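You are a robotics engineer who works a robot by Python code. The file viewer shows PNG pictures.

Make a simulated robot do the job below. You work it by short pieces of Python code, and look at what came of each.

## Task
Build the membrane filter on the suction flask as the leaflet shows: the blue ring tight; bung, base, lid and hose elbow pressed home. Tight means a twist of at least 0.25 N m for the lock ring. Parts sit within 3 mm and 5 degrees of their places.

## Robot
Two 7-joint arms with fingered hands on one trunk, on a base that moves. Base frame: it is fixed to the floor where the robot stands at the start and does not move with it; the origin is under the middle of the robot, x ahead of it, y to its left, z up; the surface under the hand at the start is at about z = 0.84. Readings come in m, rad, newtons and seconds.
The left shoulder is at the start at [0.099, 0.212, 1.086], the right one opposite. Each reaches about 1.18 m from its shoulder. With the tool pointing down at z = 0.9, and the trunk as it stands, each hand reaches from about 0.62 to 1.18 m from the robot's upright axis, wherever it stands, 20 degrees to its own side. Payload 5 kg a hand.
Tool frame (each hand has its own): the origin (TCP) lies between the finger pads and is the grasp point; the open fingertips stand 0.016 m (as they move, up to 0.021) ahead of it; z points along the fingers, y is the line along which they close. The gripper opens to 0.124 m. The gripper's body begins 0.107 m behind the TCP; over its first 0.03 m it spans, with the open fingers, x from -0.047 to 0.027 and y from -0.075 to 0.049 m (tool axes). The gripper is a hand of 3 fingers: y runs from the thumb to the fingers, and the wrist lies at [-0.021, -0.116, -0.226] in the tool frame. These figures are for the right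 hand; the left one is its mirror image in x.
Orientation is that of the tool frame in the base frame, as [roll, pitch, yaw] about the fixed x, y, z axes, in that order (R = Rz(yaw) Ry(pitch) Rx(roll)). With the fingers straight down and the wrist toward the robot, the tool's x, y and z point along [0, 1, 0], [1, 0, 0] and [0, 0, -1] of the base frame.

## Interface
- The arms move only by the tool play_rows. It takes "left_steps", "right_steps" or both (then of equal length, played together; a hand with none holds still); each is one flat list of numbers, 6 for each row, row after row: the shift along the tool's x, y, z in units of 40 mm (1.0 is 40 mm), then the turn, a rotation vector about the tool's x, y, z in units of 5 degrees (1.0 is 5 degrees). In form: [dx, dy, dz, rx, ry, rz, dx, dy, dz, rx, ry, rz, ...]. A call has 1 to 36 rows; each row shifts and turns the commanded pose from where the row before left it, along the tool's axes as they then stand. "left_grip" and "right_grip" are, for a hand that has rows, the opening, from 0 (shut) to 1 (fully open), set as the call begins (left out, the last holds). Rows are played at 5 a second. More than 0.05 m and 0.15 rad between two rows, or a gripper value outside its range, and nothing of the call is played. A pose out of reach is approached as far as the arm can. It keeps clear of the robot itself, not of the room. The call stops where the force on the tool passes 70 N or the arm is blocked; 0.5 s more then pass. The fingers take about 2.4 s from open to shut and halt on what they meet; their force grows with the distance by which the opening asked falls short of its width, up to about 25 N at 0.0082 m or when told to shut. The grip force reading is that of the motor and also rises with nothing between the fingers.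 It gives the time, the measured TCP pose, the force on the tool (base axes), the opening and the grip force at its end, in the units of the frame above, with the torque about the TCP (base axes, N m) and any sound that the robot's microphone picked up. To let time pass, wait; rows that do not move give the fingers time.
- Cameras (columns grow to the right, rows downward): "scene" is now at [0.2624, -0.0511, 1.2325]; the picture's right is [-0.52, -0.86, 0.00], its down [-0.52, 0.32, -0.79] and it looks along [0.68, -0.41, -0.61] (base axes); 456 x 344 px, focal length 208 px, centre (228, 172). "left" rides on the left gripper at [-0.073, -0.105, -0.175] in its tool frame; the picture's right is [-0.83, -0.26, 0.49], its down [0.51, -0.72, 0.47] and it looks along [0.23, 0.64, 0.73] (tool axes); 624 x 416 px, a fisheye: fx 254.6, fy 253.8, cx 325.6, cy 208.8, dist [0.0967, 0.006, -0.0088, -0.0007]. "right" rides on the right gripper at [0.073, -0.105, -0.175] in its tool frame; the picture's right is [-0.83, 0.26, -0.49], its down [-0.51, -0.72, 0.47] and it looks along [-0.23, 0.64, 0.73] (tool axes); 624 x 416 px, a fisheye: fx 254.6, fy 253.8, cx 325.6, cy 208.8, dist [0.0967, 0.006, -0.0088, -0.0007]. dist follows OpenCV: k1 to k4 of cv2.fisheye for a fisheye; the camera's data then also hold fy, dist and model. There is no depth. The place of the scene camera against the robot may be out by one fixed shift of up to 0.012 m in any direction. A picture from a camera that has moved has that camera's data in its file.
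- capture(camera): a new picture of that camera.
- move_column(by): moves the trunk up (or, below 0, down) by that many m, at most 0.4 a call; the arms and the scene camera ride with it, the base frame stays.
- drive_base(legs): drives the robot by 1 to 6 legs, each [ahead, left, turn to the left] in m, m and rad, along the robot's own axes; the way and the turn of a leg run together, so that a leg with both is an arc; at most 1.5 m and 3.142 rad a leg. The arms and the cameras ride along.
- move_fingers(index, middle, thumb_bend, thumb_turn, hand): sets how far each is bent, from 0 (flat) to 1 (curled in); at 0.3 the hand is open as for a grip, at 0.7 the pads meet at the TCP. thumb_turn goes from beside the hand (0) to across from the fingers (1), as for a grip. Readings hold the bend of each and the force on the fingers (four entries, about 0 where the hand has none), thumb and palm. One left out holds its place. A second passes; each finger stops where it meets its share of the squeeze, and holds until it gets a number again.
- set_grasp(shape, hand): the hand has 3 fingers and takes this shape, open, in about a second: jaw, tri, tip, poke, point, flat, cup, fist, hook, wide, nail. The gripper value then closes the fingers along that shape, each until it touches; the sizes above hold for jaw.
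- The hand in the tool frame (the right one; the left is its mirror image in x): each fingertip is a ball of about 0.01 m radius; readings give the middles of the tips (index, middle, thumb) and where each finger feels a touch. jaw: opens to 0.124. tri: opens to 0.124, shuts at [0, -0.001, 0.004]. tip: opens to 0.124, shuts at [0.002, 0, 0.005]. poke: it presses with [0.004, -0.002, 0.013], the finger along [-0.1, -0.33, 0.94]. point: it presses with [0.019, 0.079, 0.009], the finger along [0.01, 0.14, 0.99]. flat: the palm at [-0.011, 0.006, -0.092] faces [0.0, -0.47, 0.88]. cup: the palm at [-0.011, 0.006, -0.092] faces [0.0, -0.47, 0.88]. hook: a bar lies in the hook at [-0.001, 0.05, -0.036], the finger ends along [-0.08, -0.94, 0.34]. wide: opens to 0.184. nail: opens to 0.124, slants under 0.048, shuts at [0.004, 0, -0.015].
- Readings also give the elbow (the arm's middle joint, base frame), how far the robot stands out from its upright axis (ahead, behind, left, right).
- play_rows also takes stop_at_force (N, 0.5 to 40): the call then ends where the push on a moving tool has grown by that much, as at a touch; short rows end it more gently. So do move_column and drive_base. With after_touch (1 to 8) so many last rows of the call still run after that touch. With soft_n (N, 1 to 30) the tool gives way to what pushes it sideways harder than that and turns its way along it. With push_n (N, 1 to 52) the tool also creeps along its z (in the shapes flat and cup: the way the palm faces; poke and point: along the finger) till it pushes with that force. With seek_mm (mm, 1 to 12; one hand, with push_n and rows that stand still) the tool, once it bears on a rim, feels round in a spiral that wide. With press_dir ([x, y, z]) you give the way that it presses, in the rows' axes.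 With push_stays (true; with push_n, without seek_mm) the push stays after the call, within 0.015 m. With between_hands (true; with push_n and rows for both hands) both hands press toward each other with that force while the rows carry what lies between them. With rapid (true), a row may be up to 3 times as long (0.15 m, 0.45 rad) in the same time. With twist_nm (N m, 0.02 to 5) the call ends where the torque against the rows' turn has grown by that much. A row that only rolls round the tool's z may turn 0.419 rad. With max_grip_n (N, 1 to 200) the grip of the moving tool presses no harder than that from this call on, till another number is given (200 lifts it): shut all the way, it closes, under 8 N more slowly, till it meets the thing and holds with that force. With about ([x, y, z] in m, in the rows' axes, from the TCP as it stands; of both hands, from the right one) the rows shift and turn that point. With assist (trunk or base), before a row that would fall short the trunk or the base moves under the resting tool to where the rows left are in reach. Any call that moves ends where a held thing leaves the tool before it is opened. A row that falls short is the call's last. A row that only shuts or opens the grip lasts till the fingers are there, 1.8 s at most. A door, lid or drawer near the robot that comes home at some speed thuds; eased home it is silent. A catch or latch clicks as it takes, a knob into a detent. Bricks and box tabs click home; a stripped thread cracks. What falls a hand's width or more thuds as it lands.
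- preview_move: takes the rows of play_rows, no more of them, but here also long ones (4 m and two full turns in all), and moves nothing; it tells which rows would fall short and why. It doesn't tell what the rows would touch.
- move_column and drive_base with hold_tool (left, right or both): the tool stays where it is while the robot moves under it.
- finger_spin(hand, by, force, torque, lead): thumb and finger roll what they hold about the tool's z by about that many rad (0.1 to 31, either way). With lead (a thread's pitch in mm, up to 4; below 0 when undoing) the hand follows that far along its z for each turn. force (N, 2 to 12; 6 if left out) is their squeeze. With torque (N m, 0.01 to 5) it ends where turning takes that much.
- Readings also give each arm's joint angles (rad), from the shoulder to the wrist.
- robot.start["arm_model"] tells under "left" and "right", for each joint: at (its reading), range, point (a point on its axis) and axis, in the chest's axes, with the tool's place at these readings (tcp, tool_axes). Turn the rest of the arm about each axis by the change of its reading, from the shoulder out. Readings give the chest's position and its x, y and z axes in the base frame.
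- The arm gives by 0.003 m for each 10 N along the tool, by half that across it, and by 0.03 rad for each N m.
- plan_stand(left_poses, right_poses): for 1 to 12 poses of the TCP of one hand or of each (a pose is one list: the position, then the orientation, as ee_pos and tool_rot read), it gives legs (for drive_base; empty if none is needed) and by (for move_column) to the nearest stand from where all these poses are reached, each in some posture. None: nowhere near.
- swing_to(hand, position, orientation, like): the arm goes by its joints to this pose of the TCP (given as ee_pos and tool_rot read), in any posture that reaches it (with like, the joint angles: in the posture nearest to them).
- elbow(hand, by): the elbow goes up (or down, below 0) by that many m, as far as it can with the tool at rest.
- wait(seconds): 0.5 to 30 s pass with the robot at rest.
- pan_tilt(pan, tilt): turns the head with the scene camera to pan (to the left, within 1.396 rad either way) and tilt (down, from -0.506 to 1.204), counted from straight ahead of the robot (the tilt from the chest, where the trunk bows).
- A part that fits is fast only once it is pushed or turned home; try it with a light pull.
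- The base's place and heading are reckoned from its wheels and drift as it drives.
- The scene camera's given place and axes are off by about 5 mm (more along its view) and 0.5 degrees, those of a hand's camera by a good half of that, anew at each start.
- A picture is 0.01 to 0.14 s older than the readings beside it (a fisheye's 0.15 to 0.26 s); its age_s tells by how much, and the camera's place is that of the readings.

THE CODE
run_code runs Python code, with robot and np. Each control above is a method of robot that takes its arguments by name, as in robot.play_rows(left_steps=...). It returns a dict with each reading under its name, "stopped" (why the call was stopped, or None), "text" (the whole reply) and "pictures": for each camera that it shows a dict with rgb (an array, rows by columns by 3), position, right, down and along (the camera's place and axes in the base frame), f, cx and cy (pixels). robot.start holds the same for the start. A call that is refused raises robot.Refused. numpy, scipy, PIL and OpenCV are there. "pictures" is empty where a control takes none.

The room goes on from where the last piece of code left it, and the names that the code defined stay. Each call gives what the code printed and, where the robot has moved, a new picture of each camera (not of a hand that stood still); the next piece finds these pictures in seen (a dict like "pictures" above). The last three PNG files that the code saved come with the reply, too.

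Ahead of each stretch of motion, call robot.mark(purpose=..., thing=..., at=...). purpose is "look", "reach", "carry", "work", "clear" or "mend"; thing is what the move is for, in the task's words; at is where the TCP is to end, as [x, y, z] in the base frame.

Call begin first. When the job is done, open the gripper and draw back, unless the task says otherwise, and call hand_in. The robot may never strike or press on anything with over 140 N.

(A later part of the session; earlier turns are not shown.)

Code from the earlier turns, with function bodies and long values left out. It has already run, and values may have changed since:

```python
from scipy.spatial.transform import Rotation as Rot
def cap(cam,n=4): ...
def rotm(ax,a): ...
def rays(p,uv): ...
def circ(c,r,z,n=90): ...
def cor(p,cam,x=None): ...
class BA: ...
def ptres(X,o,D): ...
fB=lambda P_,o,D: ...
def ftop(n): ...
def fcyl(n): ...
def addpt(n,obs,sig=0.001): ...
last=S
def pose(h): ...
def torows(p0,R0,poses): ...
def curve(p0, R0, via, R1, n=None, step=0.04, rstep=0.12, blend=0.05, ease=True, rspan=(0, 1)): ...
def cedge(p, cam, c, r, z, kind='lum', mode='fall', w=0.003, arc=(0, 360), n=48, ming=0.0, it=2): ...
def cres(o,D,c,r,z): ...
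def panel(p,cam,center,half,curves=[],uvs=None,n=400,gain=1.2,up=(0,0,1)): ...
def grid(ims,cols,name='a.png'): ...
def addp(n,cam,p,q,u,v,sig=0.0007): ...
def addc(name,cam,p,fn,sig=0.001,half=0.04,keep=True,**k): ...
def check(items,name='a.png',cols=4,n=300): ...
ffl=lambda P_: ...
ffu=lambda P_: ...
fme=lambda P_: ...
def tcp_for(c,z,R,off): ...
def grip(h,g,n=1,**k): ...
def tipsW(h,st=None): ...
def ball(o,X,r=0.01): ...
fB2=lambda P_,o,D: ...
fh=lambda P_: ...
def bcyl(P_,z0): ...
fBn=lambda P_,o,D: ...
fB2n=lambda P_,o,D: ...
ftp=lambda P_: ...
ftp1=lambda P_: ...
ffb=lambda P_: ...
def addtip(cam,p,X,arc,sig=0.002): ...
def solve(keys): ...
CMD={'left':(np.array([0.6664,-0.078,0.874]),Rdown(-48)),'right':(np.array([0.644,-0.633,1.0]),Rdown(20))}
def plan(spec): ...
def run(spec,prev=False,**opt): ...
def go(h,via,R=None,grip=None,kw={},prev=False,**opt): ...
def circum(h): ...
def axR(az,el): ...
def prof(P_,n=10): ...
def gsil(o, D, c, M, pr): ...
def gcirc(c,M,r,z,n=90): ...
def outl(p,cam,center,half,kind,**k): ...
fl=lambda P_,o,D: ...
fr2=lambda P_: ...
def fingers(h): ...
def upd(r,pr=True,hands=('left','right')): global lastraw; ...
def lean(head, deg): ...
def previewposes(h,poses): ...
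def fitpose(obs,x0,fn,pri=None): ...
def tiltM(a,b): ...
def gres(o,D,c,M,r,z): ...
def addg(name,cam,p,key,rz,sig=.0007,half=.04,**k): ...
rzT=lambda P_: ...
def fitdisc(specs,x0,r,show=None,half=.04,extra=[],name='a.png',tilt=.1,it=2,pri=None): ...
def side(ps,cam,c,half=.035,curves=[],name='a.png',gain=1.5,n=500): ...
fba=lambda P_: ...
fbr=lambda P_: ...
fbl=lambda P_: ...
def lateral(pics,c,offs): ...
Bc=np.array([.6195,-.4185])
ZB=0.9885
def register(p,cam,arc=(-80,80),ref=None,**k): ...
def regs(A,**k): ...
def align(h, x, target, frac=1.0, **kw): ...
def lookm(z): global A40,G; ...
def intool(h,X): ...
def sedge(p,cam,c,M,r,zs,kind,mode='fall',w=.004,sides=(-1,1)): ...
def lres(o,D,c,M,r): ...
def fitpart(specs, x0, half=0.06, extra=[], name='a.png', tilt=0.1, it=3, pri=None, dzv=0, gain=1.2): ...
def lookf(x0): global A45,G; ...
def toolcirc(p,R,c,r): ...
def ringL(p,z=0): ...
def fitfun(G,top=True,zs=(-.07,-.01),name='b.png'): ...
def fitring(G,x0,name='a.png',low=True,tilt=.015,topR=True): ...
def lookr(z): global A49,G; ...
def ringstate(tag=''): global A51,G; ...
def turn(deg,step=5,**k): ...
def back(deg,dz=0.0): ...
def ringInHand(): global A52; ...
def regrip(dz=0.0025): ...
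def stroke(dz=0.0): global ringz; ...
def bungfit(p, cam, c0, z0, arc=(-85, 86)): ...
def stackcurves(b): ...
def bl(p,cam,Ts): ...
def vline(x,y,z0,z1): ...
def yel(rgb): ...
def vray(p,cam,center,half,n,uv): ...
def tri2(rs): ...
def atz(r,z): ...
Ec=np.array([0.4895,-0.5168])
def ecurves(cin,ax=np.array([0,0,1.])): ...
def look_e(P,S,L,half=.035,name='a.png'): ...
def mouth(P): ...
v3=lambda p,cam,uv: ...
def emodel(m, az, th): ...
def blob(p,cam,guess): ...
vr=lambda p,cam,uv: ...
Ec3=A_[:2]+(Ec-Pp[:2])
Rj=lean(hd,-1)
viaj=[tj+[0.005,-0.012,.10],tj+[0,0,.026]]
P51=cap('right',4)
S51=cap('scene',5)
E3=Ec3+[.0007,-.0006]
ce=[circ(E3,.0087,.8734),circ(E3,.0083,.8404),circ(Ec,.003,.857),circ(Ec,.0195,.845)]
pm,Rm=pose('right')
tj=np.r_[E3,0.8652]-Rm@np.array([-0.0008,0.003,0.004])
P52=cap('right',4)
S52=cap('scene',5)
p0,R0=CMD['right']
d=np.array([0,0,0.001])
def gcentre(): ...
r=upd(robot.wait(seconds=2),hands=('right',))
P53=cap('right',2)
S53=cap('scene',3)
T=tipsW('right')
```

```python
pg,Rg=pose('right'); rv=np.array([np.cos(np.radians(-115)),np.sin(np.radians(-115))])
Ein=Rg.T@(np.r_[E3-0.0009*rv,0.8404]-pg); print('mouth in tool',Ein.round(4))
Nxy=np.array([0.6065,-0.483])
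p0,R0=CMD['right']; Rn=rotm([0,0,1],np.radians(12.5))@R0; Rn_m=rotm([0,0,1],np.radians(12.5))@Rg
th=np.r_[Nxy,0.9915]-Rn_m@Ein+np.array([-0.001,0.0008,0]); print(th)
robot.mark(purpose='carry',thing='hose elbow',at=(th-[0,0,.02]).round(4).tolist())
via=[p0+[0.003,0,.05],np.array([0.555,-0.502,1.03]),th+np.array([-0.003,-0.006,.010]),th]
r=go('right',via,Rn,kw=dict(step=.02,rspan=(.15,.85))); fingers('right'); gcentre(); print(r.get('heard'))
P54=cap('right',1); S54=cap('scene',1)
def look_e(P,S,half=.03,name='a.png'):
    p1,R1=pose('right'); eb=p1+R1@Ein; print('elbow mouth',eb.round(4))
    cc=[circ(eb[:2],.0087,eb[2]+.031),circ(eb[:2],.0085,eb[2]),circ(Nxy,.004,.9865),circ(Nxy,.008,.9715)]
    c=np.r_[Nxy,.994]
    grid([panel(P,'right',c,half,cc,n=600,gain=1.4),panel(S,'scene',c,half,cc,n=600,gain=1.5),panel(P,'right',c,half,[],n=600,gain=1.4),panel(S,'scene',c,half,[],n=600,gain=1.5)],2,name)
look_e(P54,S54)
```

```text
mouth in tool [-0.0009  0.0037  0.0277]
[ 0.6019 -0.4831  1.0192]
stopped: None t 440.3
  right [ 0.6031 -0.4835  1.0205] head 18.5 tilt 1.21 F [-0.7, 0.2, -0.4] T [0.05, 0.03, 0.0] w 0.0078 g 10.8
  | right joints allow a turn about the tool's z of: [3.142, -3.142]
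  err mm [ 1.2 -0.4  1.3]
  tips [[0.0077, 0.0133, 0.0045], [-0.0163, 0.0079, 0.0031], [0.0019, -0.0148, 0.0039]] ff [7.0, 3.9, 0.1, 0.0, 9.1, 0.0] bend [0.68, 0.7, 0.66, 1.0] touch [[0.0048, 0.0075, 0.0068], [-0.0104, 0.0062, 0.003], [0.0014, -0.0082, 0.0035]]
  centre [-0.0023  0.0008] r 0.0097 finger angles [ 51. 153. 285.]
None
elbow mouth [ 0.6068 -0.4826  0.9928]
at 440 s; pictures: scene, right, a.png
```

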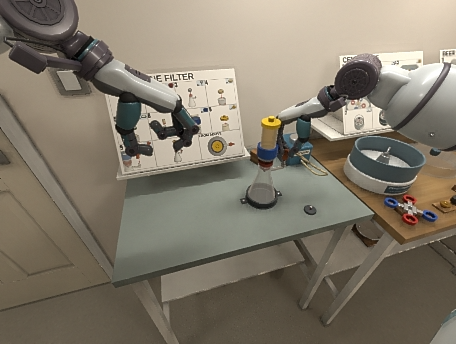

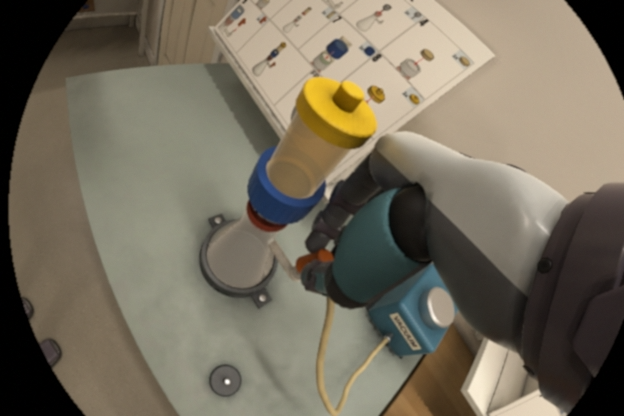

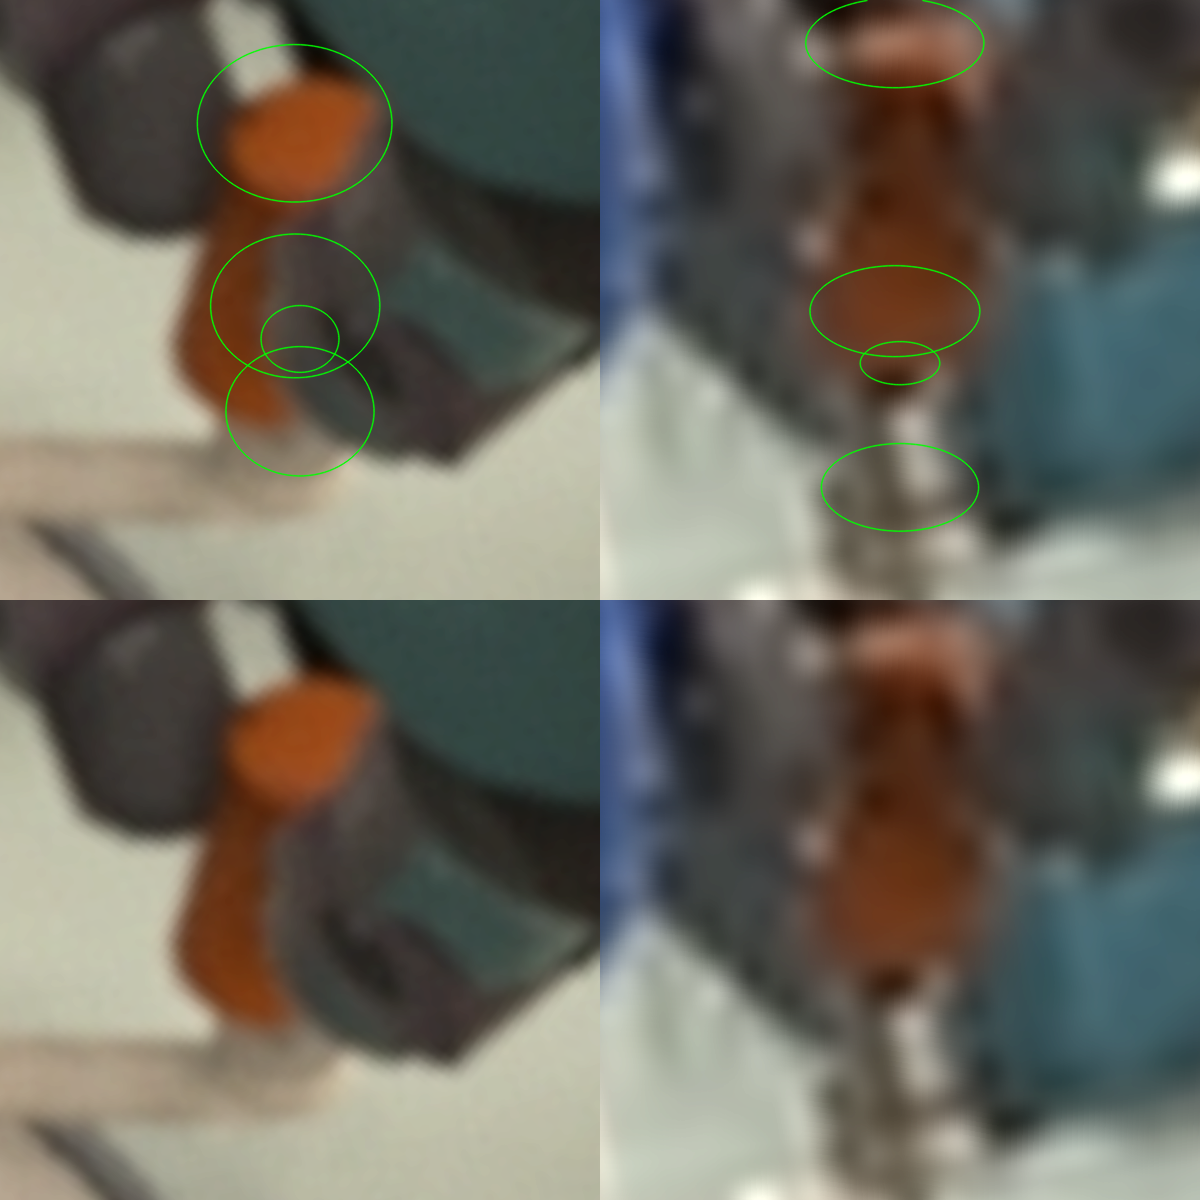

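```python
av=np.array([np.cos(np.radians(-103)),np.sin(np.radians(-103)),0]); bv=np.array([np.cos(np.radians(-13)),np.sin(np.radians(-13)),0]); zv=np.array([0,0,1.])
def rot_about(h,Q,point_tool,shift):
    p0,R0=CMD[h]; g=R0@np.array(point_tool); return p0+g-Q@g+shift,Q@R0
Q=Rot.from_rotvec(np.cross(zv,-bv)*np.radians(8)).as_matrix(); print('top goes to',(Q@zv).round(3))
t,Rt=rot_about('right',Q,[-0.002,0.001,0.004],av*0.0028+bv*0.0003-zv*0.003)
r=go('right',[t],Rt,kw=dict(n=4)); fingers('right'); gcentre(); print(r.get('heard'))
P55=cap('right',1); S55=cap('scene',2)
look_e(P55,S55)
```

```text
top goes to [-0.136  0.031  0.99 ]
stopped: None t 441.5
  right [ 0.6006 -0.4862  1.0179] head 18.7 tilt 7.57 F [-0.2, -0.9, -0.3] T [0.05, 0.01, -0.05] w 0.0078 g 10.8
  | right joints allow a turn about the tool's z of: [2.618, -3.316]
  err mm [-0.4 -0.4  2. ]
  tips [[0.0083, 0.014, 0.0053], [-0.0163, 0.0079, 0.0031], [0.0013, -0.0164, 0.0034]] ff [7.2, 4.2, 0.0, 0.0, 9.5, 0.0] bend [0.67, 0.7, 0.66, 1.0] touch [[0.0048, 0.0074, 0.0048], [-0.01, 0.0049, 0.0028], [0.0013, -0.0086, 0.0035]]
  centre [-0.0016  0.0004] r 0.0095 finger angles [ 54. 153. 280.]
None
elbow mouth [ 0.608  -0.4862  0.991 ]
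at 444 s; pictures: scene, right, a.png
```

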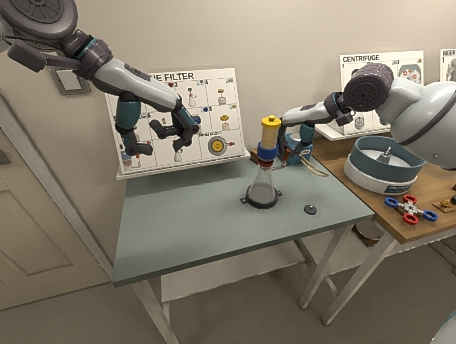

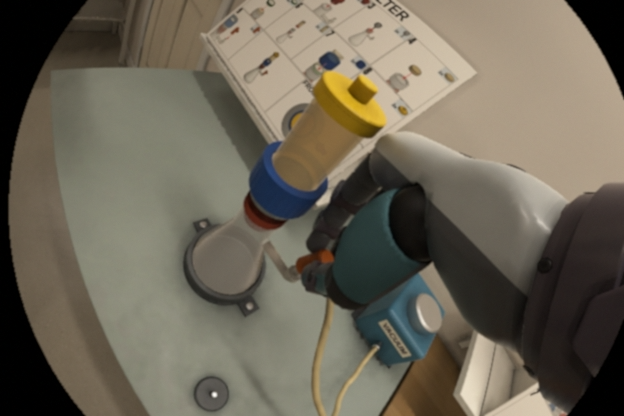

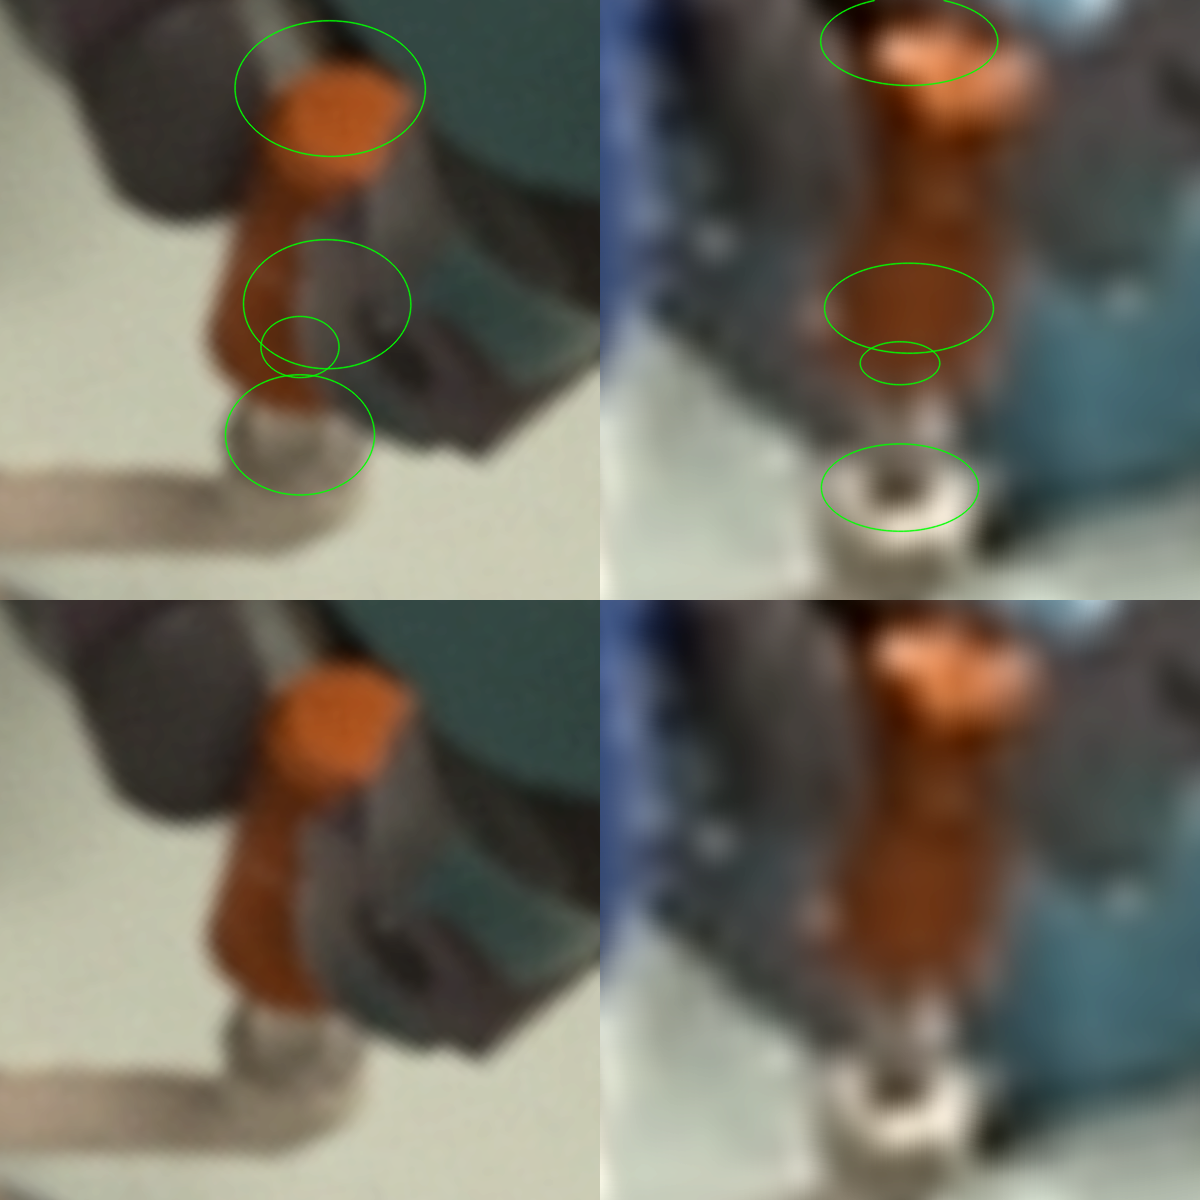

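```python
p0,R0=CMD['right']
r=go('right',[p0+bv*0.001-zv*0.001,p0+bv*0.001-zv*0.007],kw=dict(n=5,ease=False,blend=.0005),stop_at_force=2.5); gcentre()
if not r['stopped']:
    p0,R0=CMD['right']
    r=go('right',[p0-av*0.005-zv*0.001],kw=dict(n=4,ease=False),stop_at_force=3); fingers('right'); gcentre(); print(r.get('heard'))
P56=cap('right',1); S56=cap('scene',2)
look_e(P56,S56)
```

```text
stopped: None t 447.9
  right [ 0.6024 -0.4875  1.0104] head 18.6 tilt 7.31 F [-0.2, 0.3, -0.6] T [-0.01, 0.04, -0.03] w 0.0089 g 11.0
  | right joints allow a turn about the tool's z of: [2.618, -3.316]
  err mm [ 0.4 -1.5  1.5]
  centre [-0.0014  0.0009] r 0.0094 finger angles [ 53. 152. 279.]
stopped: stopped in row 4 (right hand): the force on the tool changed by as much as was asked; the commanded pose now lies on the row's line, as far along as the tool got t 449.9
  right [ 0.6032 -0.4829  1.0091] head 18.6 tilt 7.31 F [-0.9, -2.3, -1.2] T [0.01, 0.02, -0.01] w 0.009 g 11.2
  | right joints allow a turn about the tool's z of: [2.618, -3.316] | stopped in row 4 (right hand): the force on the tool changed by as much as was asked; the commanded pose now lies on the row's line, as far along as the tool got
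  (cmd resynced)
  tips [[0.0083, 0.014, 0.0053], [-0.0159, 0.0077, 0.0038], [0.0013, -0.0155, 0.0032]] ff [6.6, 6.3, 0.0, 0.0, 10.8, 0.0] bend [0.68, 0.7, 0.65, 1.0] touch [[0.0057, 0.0074, 0.0046], [-0.0094, 0.0054, 0.003], [0.0002, -0.0082, 0.0037]]
  centre [-0.0011  0.001 ] r 0.0093 finger angles [ 54. 156. 278.]
None
elbow mouth [ 0.6105 -0.4829  0.9821]
at 452 s; pictures: scene, right, a.png
```

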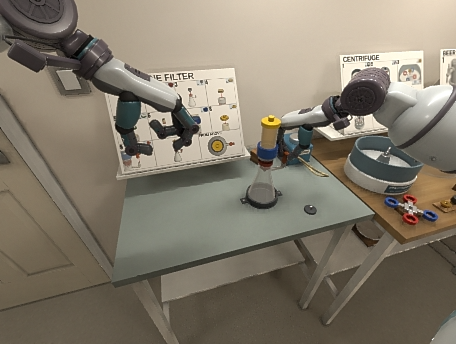

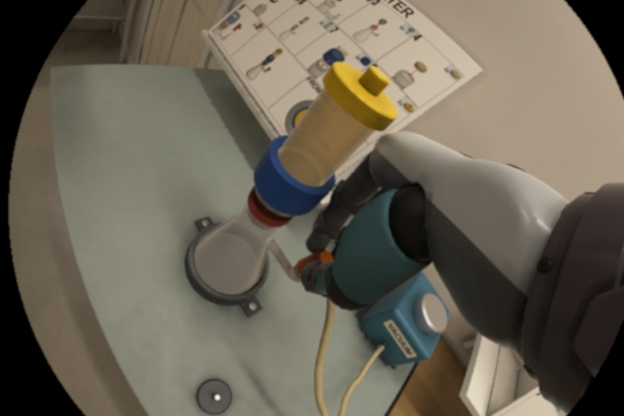

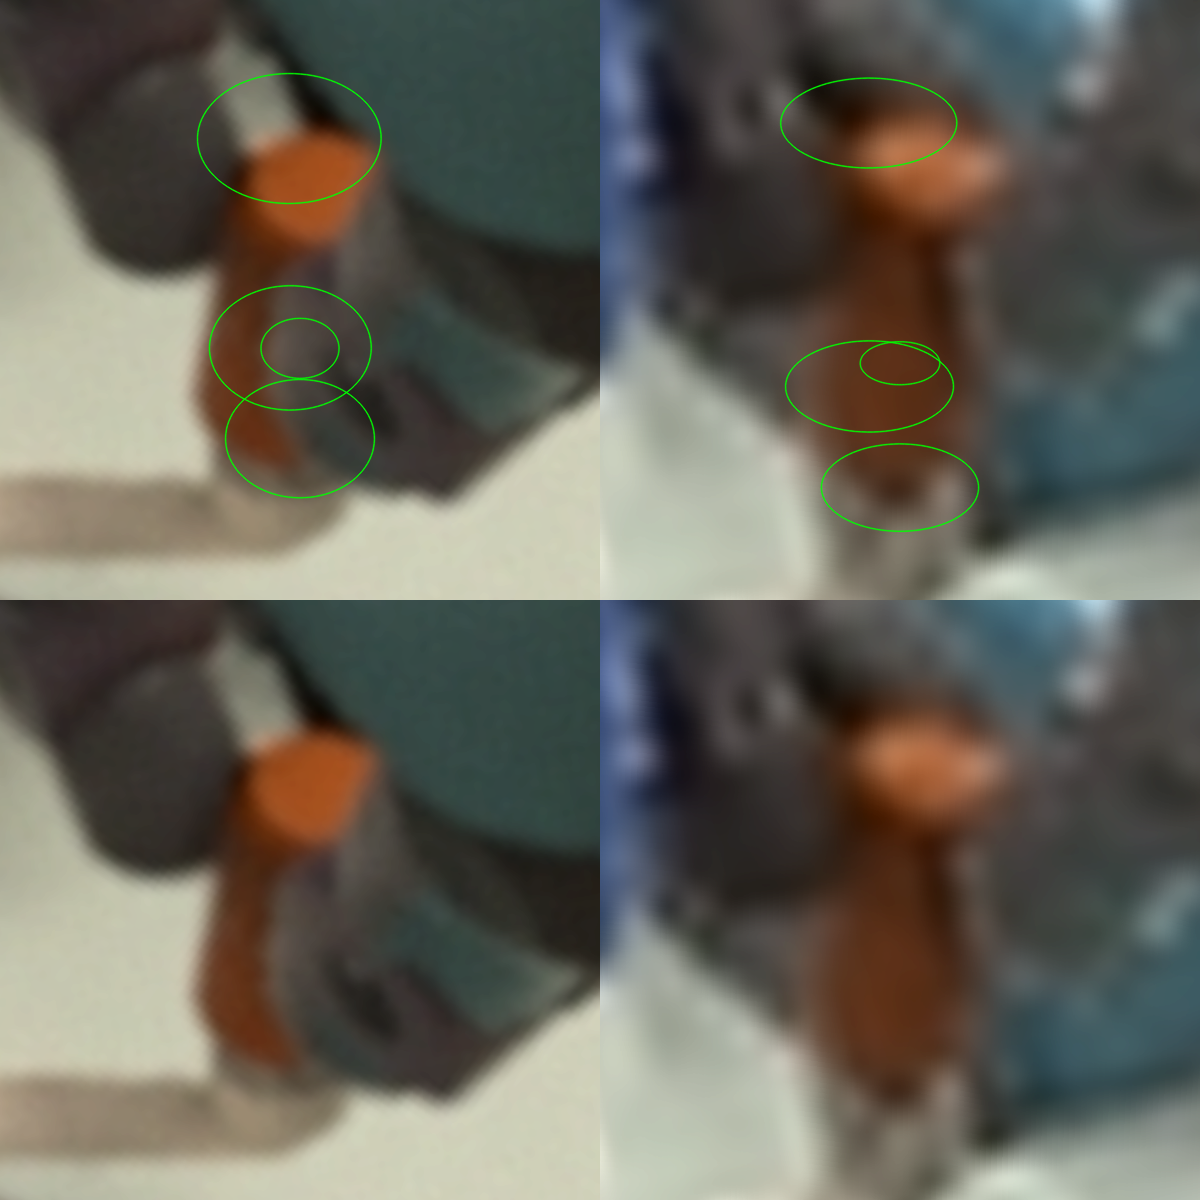

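```python
robot.mark(purpose='work',thing='hose elbow (press home)',at=[0.6032,-0.4829,1.0])
p0,R0=CMD['right']
r=go('right',[p0-zv*0.011],kw=dict(n=8,ease=False),stop_at_force=6); fingers('right'); gcentre(); print('heard',r.get('heard'))
P57=cap('right',1); S57=cap('scene',2)
look_e(P57,S57)
```

```text
stopped: stopped in row 8 (right hand): the force on the tool changed by as much as was asked; the commanded pose now lies on the row's line, as far along as the tool got t 454.9
  right [ 0.6028 -0.4838  1.0022] head 18.6 tilt 7.31 F [0.7, -0.4, 1.3] T [-0.03, 0.04, -0.02] w 0.0094 g 11.4
  | right joints allow a turn about the tool's z of: [2.618, -3.316] | heard: snap | stopped in row 8 (right hand): the force on the tool changed by as much as was asked; the commanded pose now lies on the row's line, as far along as the tool got
  (cmd resynced)
  tips [[0.0083, 0.014, 0.0053], [-0.0161, 0.0087, 0.0038], [0.0017, -0.0151, 0.0027]] ff [8.4, 6.4, 0.1, 0.1, 11.2, 0.1] bend [0.67, 0.7, 0.65, 1.0] touch [[0.0041, 0.0085, 0.0058], [-0.0091, 0.0065, 0.0038], [0.0001, -0.0086, 0.0044]]
  centre [-0.0015  0.0008] r 0.0095 finger angles [ 53. 152. 281.]
heard snap
elbow mouth [ 0.6101 -0.4838  0.9752]
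at 455 s; pictures: scene, right, a.png
```

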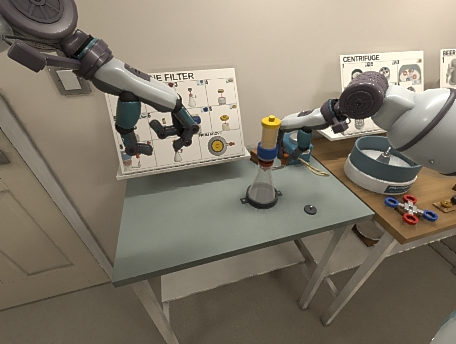

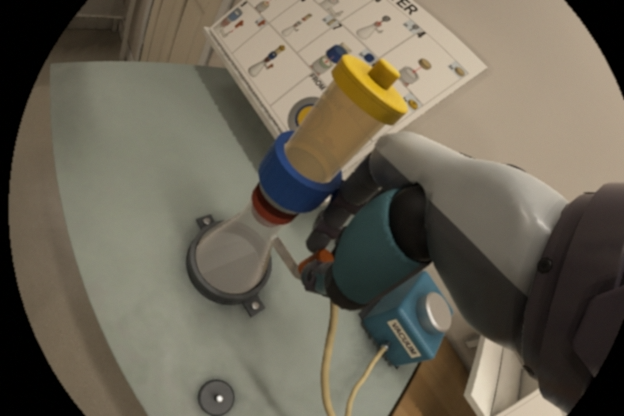

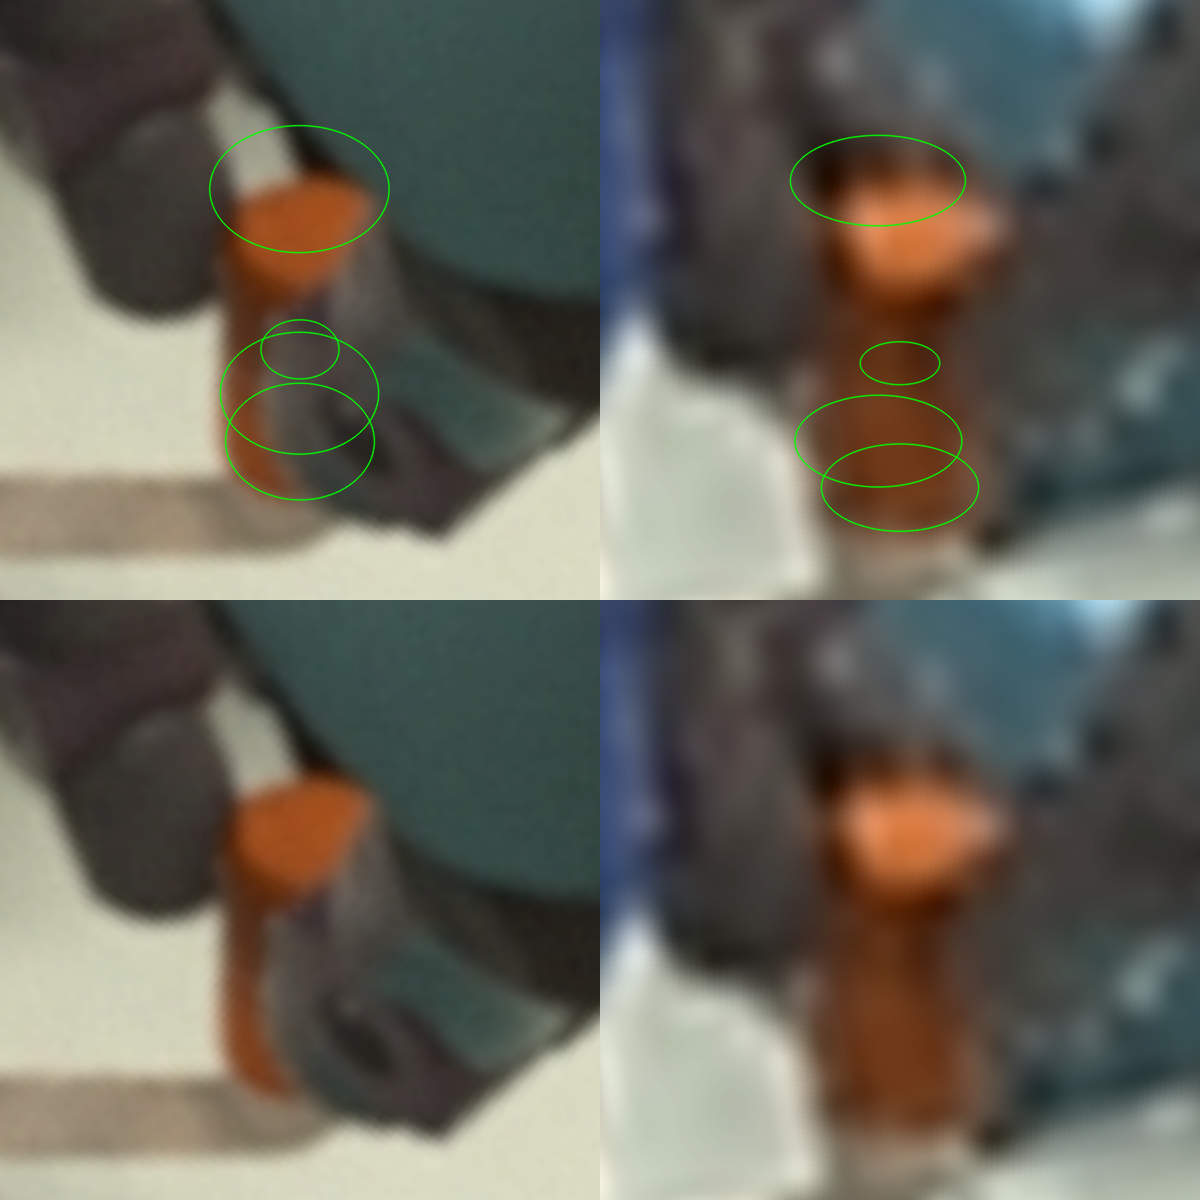

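```python
robot.mark(purpose='work',thing='hose elbow (check with a light pull)',at=[0.6028,-0.4838,1.004])
p0,R0=CMD['right']; dz=list(R0.T@(zv*0.0009)/.04)+[0,0,0]
r=upd(robot.play_rows(right_steps=dz*3+[0]*18),hands=('right',)); CMD['right']=(p0+zv*0.0027,R0); print('heard',r.get('heard'),r.get('right_mean force'))
P58=cap('right',1); S58=cap('scene',2)
c=np.r_[Nxy,.985]
grid([panel(P57,'right',c,.03,[],n=500,gain=1.4),panel(P58,'right',c,.03,[],n=500,gain=1.4),panel(S57,'scene',c,.03,[],n=500,gain=1.4),panel(S58,'scene',c,.03,[],n=500,gain=1.4)],2)
```

```text
stopped: None t 456.2
  right [ 0.6025 -0.4818  1.0036] head 18.6 tilt 7.21 F [-0.6, 1.0, -3.6] T [-0.03, 0.03, -0.02] w 0.0093 g 10.6
  | right joints allow a turn about the tool's z of: [2.618, -3.316]
heard None [0.1, 0.06, -3.75]
at 456 s; pictures: scene, a.png
```

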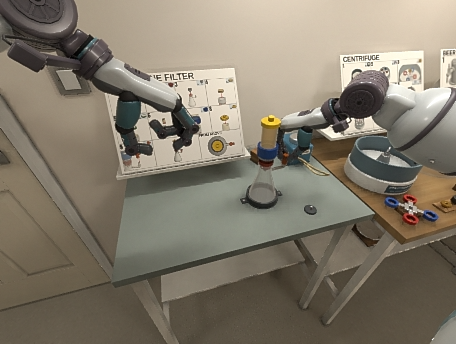

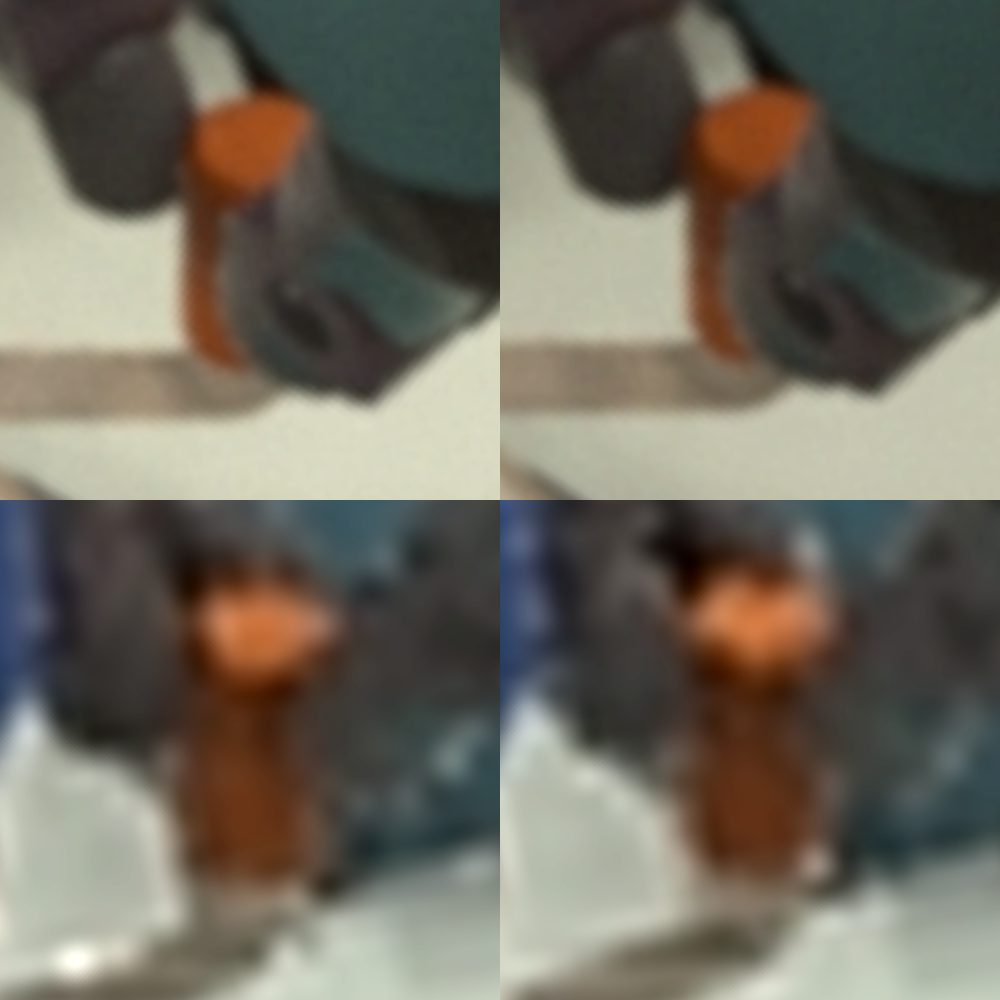

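```python
rest=np.array([0.47,-0.56,1.06]); Rr=lean(-10,-20)
robot.mark(purpose='clear',thing='hose elbow',at=rest.tolist())
p0,R0=CMD['right']; dz=list(R0.T@(-zv*0.0011)/.04)+[0,0,0]
r=upd(robot.play_rows(right_steps=dz*2),hands=('right',)); print('heard',r.get('heard'))
r=grip('right',0.034/0.124,1); print('heard',r.get('heard'))
CMD['right']=pose('right'); p0,R0=CMD['right']
via=[p0+zv*0.055+av*0.008,np.array([0.55,-0.545,1.075]),rest]
go('right',via,Rr,prev=True,kw=dict(step=.02,rspan=(.3,1),blend=.025))
r=go('right',via,Rr,kw=dict(step=.02,rspan=(.3,1),blend=.025)); print('heard',r.get('heard'))
P59=cap('right',4); S59=cap('scene',6); L59=cap('left',4)
grid([panel(P59,'right',np.array([0.615,-0.44,1.0]),.17,[],n=700,gain=1.2),panel(S59,'scene',np.array([0.615,-0.44,1.0]),.17,[],n=700,gain=1.1),panel(P59,'right',np.array([0.612,-0.455,0.995]),.06,[],n=700,gain=1.2),panel(P59,'right',np.array([0.62,-0.418,1.09]),.06,[],n=700,gain=1.2)],2)
```

```text
stopped: None t 457.0
  right [ 0.6043 -0.4817  1.0017] head 18.6 tilt 7.31 F [-1.0, -0.9, -1.3] T [0.0, 0.03, -0.01] w 0.0093 g 11.3
  | right joints allow a turn about the tool's z of: [2.618, -3.316]
heard None
stopped: None t 458.8
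  right [ 0.6027 -0.4827  1.0032] head 18.6 tilt 7.47 F [0.5, 0.4, 0.1] T [0.03, 0.03, -0.01] w 0.039 g 0.0
  | right joints allow a turn about the tool's z of: [2.618, -3.316]
  tips [[0.0078, 0.0307, 0.0053], [-0.015, 0.0269, 0.0047], [0.0001, -0.0286, 0.0037]] ff [0.6, 0.0, 0.1, 0.0, 0.1, 0.0] bend [0.57, 0.59, 0.57, 1.0] touch [[0.0231, 0.0453, -0.044], None, None]
heard None
13 rows: every row is in reach
right fingertips at the last pose, as now bent (base frame): [[0.5, -0.556, 1.057], [0.494, -0.577, 1.049], [0.441, -0.554, 1.056]]
stopped: None t 462.0
  right [ 0.4702 -0.5596  1.0606] head -9.9 tilt 20.06 F [-0.3, -0.1, -0.8] T [-0.03, -0.01, -0.01] w 0.0359 g 0.0
  | right joints allow a turn about the tool's z of: [1.396, -3.316]
  err mm [0.2 0.4 0.6]
heard None
at 462 s; pictures: scene, right, a.png
```

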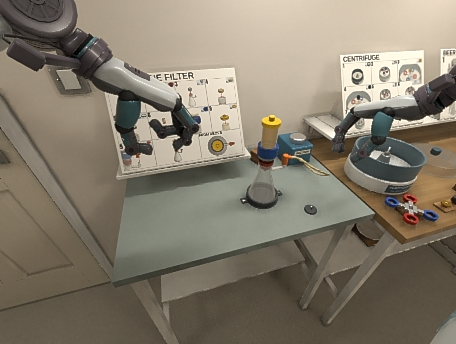

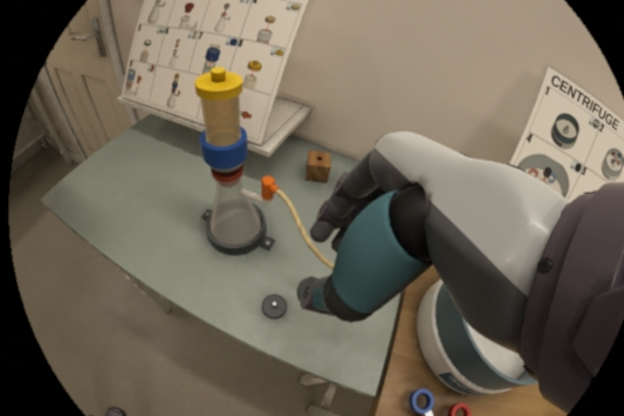

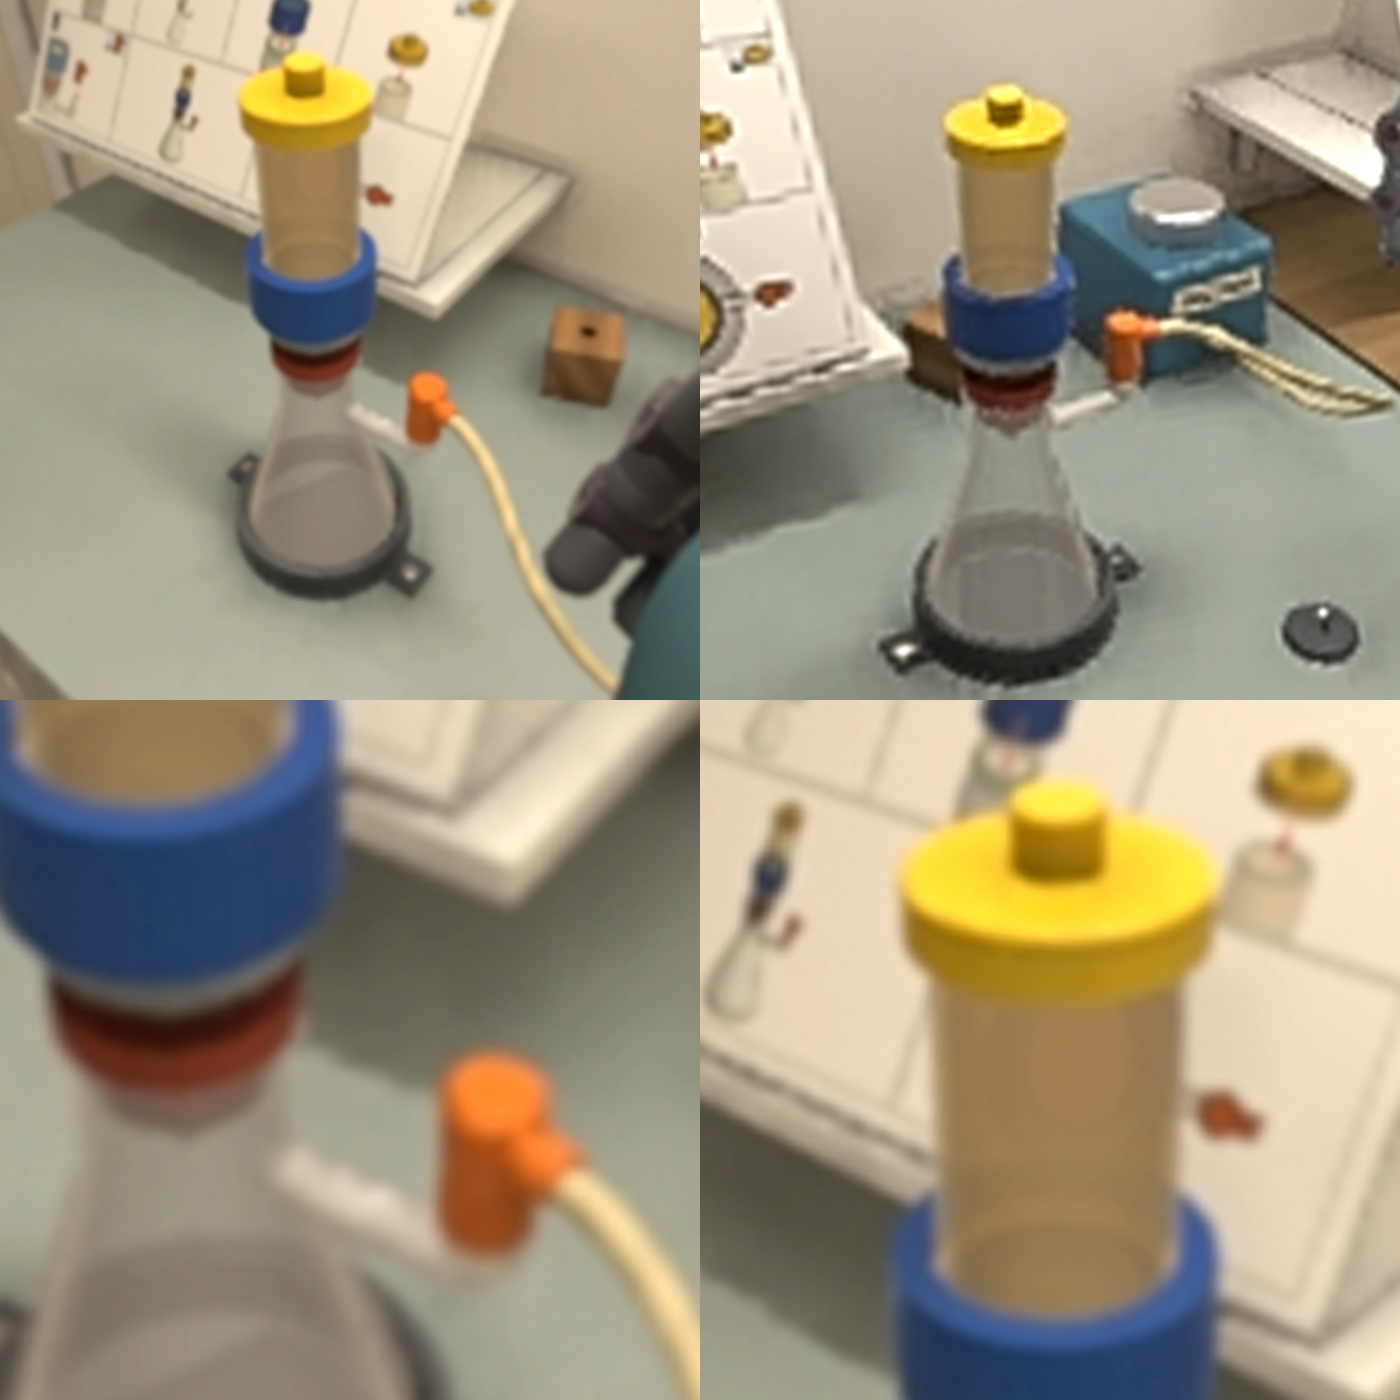

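```python
P60=cap('right',8); S60=cap('scene',10)
c4=np.array([0.604,-0.488,0.99]); H4=.03
def ecur(N,az):
    cc,ax,sp=emodel(np.r_[N,0.9715],az,0); return cc
bR=bungfit(P60,'right',Bc,ZB); bS=bungfit(S60,'scene',Bc,ZB)
oR=cor(P60,'right')['position']; oS=cor(S60,'scene')['position']
Fa,e=tri2([(oR,bR-oR),(oS,bS-oS)]); print('bung edge centre',Fa.round(4),e)
grid([panel(P60,'right',c4,H4,[],n=660,gain=1.1),panel(S60,'scene',c4,H4,[],n=660,gain=1.1),panel(P60,'right',np.array([0.76,-0.36,1.0]),.09,[],n=660,gain=1.1),panel(cap('left',5),'left',np.array([0.80,-0.33,1.0]),.09,[],n=660,gain=1.3)],2)
for p,cam in ((P60,'right'),(S60,'scene')):
    o=cor(p,cam)['position']; d=c4-o; print(cam,'az',np.degrees(np.arctan2(d[1],d[0])).round(1),'el',np.degrees(np.arcsin(-d[2]/np.linalg.norm(d))).round(1),'dist',np.linalg.norm(d).round(3))
```

```text
right reg mm [-0.6  0.9 -0.2] rms 0.3 35
scene reg mm [-1.4 -1.5 -0. ] rms 0.25 35
bung edge centre [ 0.6222 -0.4185  0.9869] [0.3, 0.3]
right az 11.9 el 46.7 dist 0.351
scene az -49.7 el 32.3 dist 0.681
at 462 s; pictures: a.png
```

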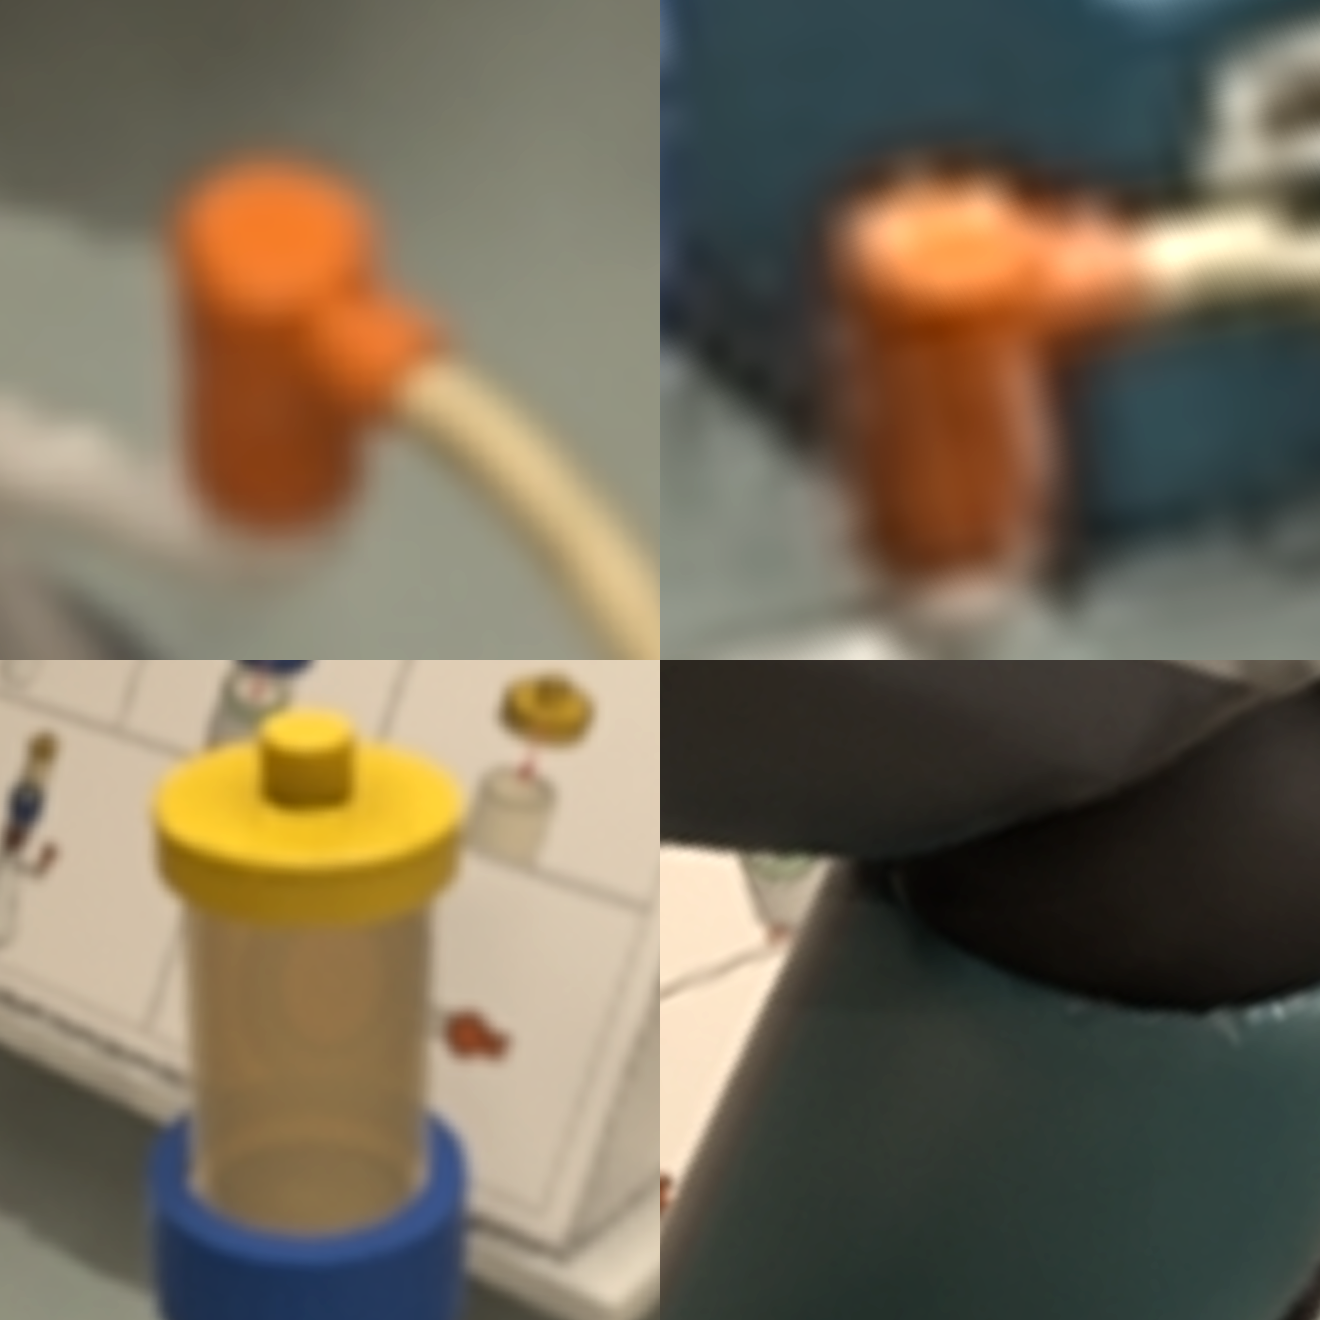

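```python
v4=lambda p,cam,uv:vray(p,cam,c4,H4,660,uv)
Et,e=tri2([v4(P60,'right',(272,232)),v4(S60,'scene',(285,245))]); Se,e2=tri2([v4(P60,'right',(412,378)),v4(S60,'scene',(483,265))])
print('top',Et.round(4),e,'spigot end',Se.round(4),e2,'spigot az',np.degrees(np.arctan2(*(Se-Et)[1::-1])).round(1),'side arm az',np.degrees(np.arctan2(*(Et-Fa)[1::-1])).round(1))
c5=np.array([0.59,-0.53,0.985])
def rayline(az): 
    s=np.linspace(0,.06,20); return np.c_[Et[0]+s*np.cos(np.radians(az)),Et[1]+s*np.sin(np.radians(az)),np.full(20,Se[2])]
ls=[rayline(-103),rayline(-123)]
grid([panel(P56,'right',c5,.08,ls,n=460,gain=1.2),panel(P57,'right',c5,.08,ls,n=460,gain=1.2),panel(P60,'right',c5,.08,ls,n=460,gain=1.2),
      panel(S56,'scene',c5,.11,ls,n=460,gain=1.2),panel(S57,'scene',c5,.11,ls,n=460,gain=1.2),panel(S60,'scene',c5,.11,ls,n=460,gain=1.2)],3)
```

```text
top [ 0.6046 -0.4827  1.0011] [0.2, 0.2] spigot end [ 0.5939 -0.4975  0.9964] [0.0, 0.0] spigot az -125.8 side arm az -105.4
at 462 s; pictures: a.png
```

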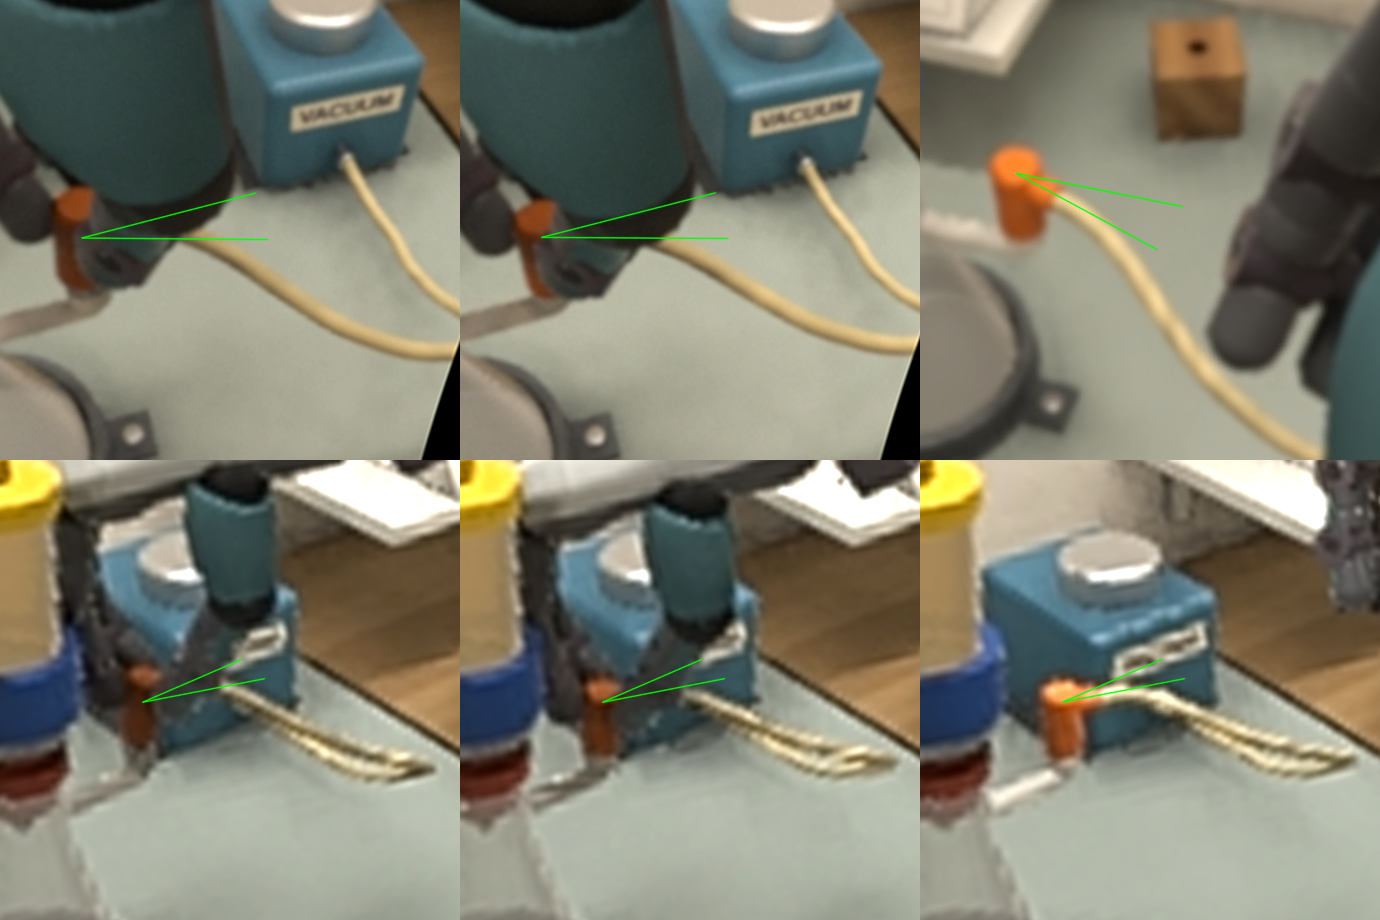

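Request:
hand_in()

```text
Handed in.
```

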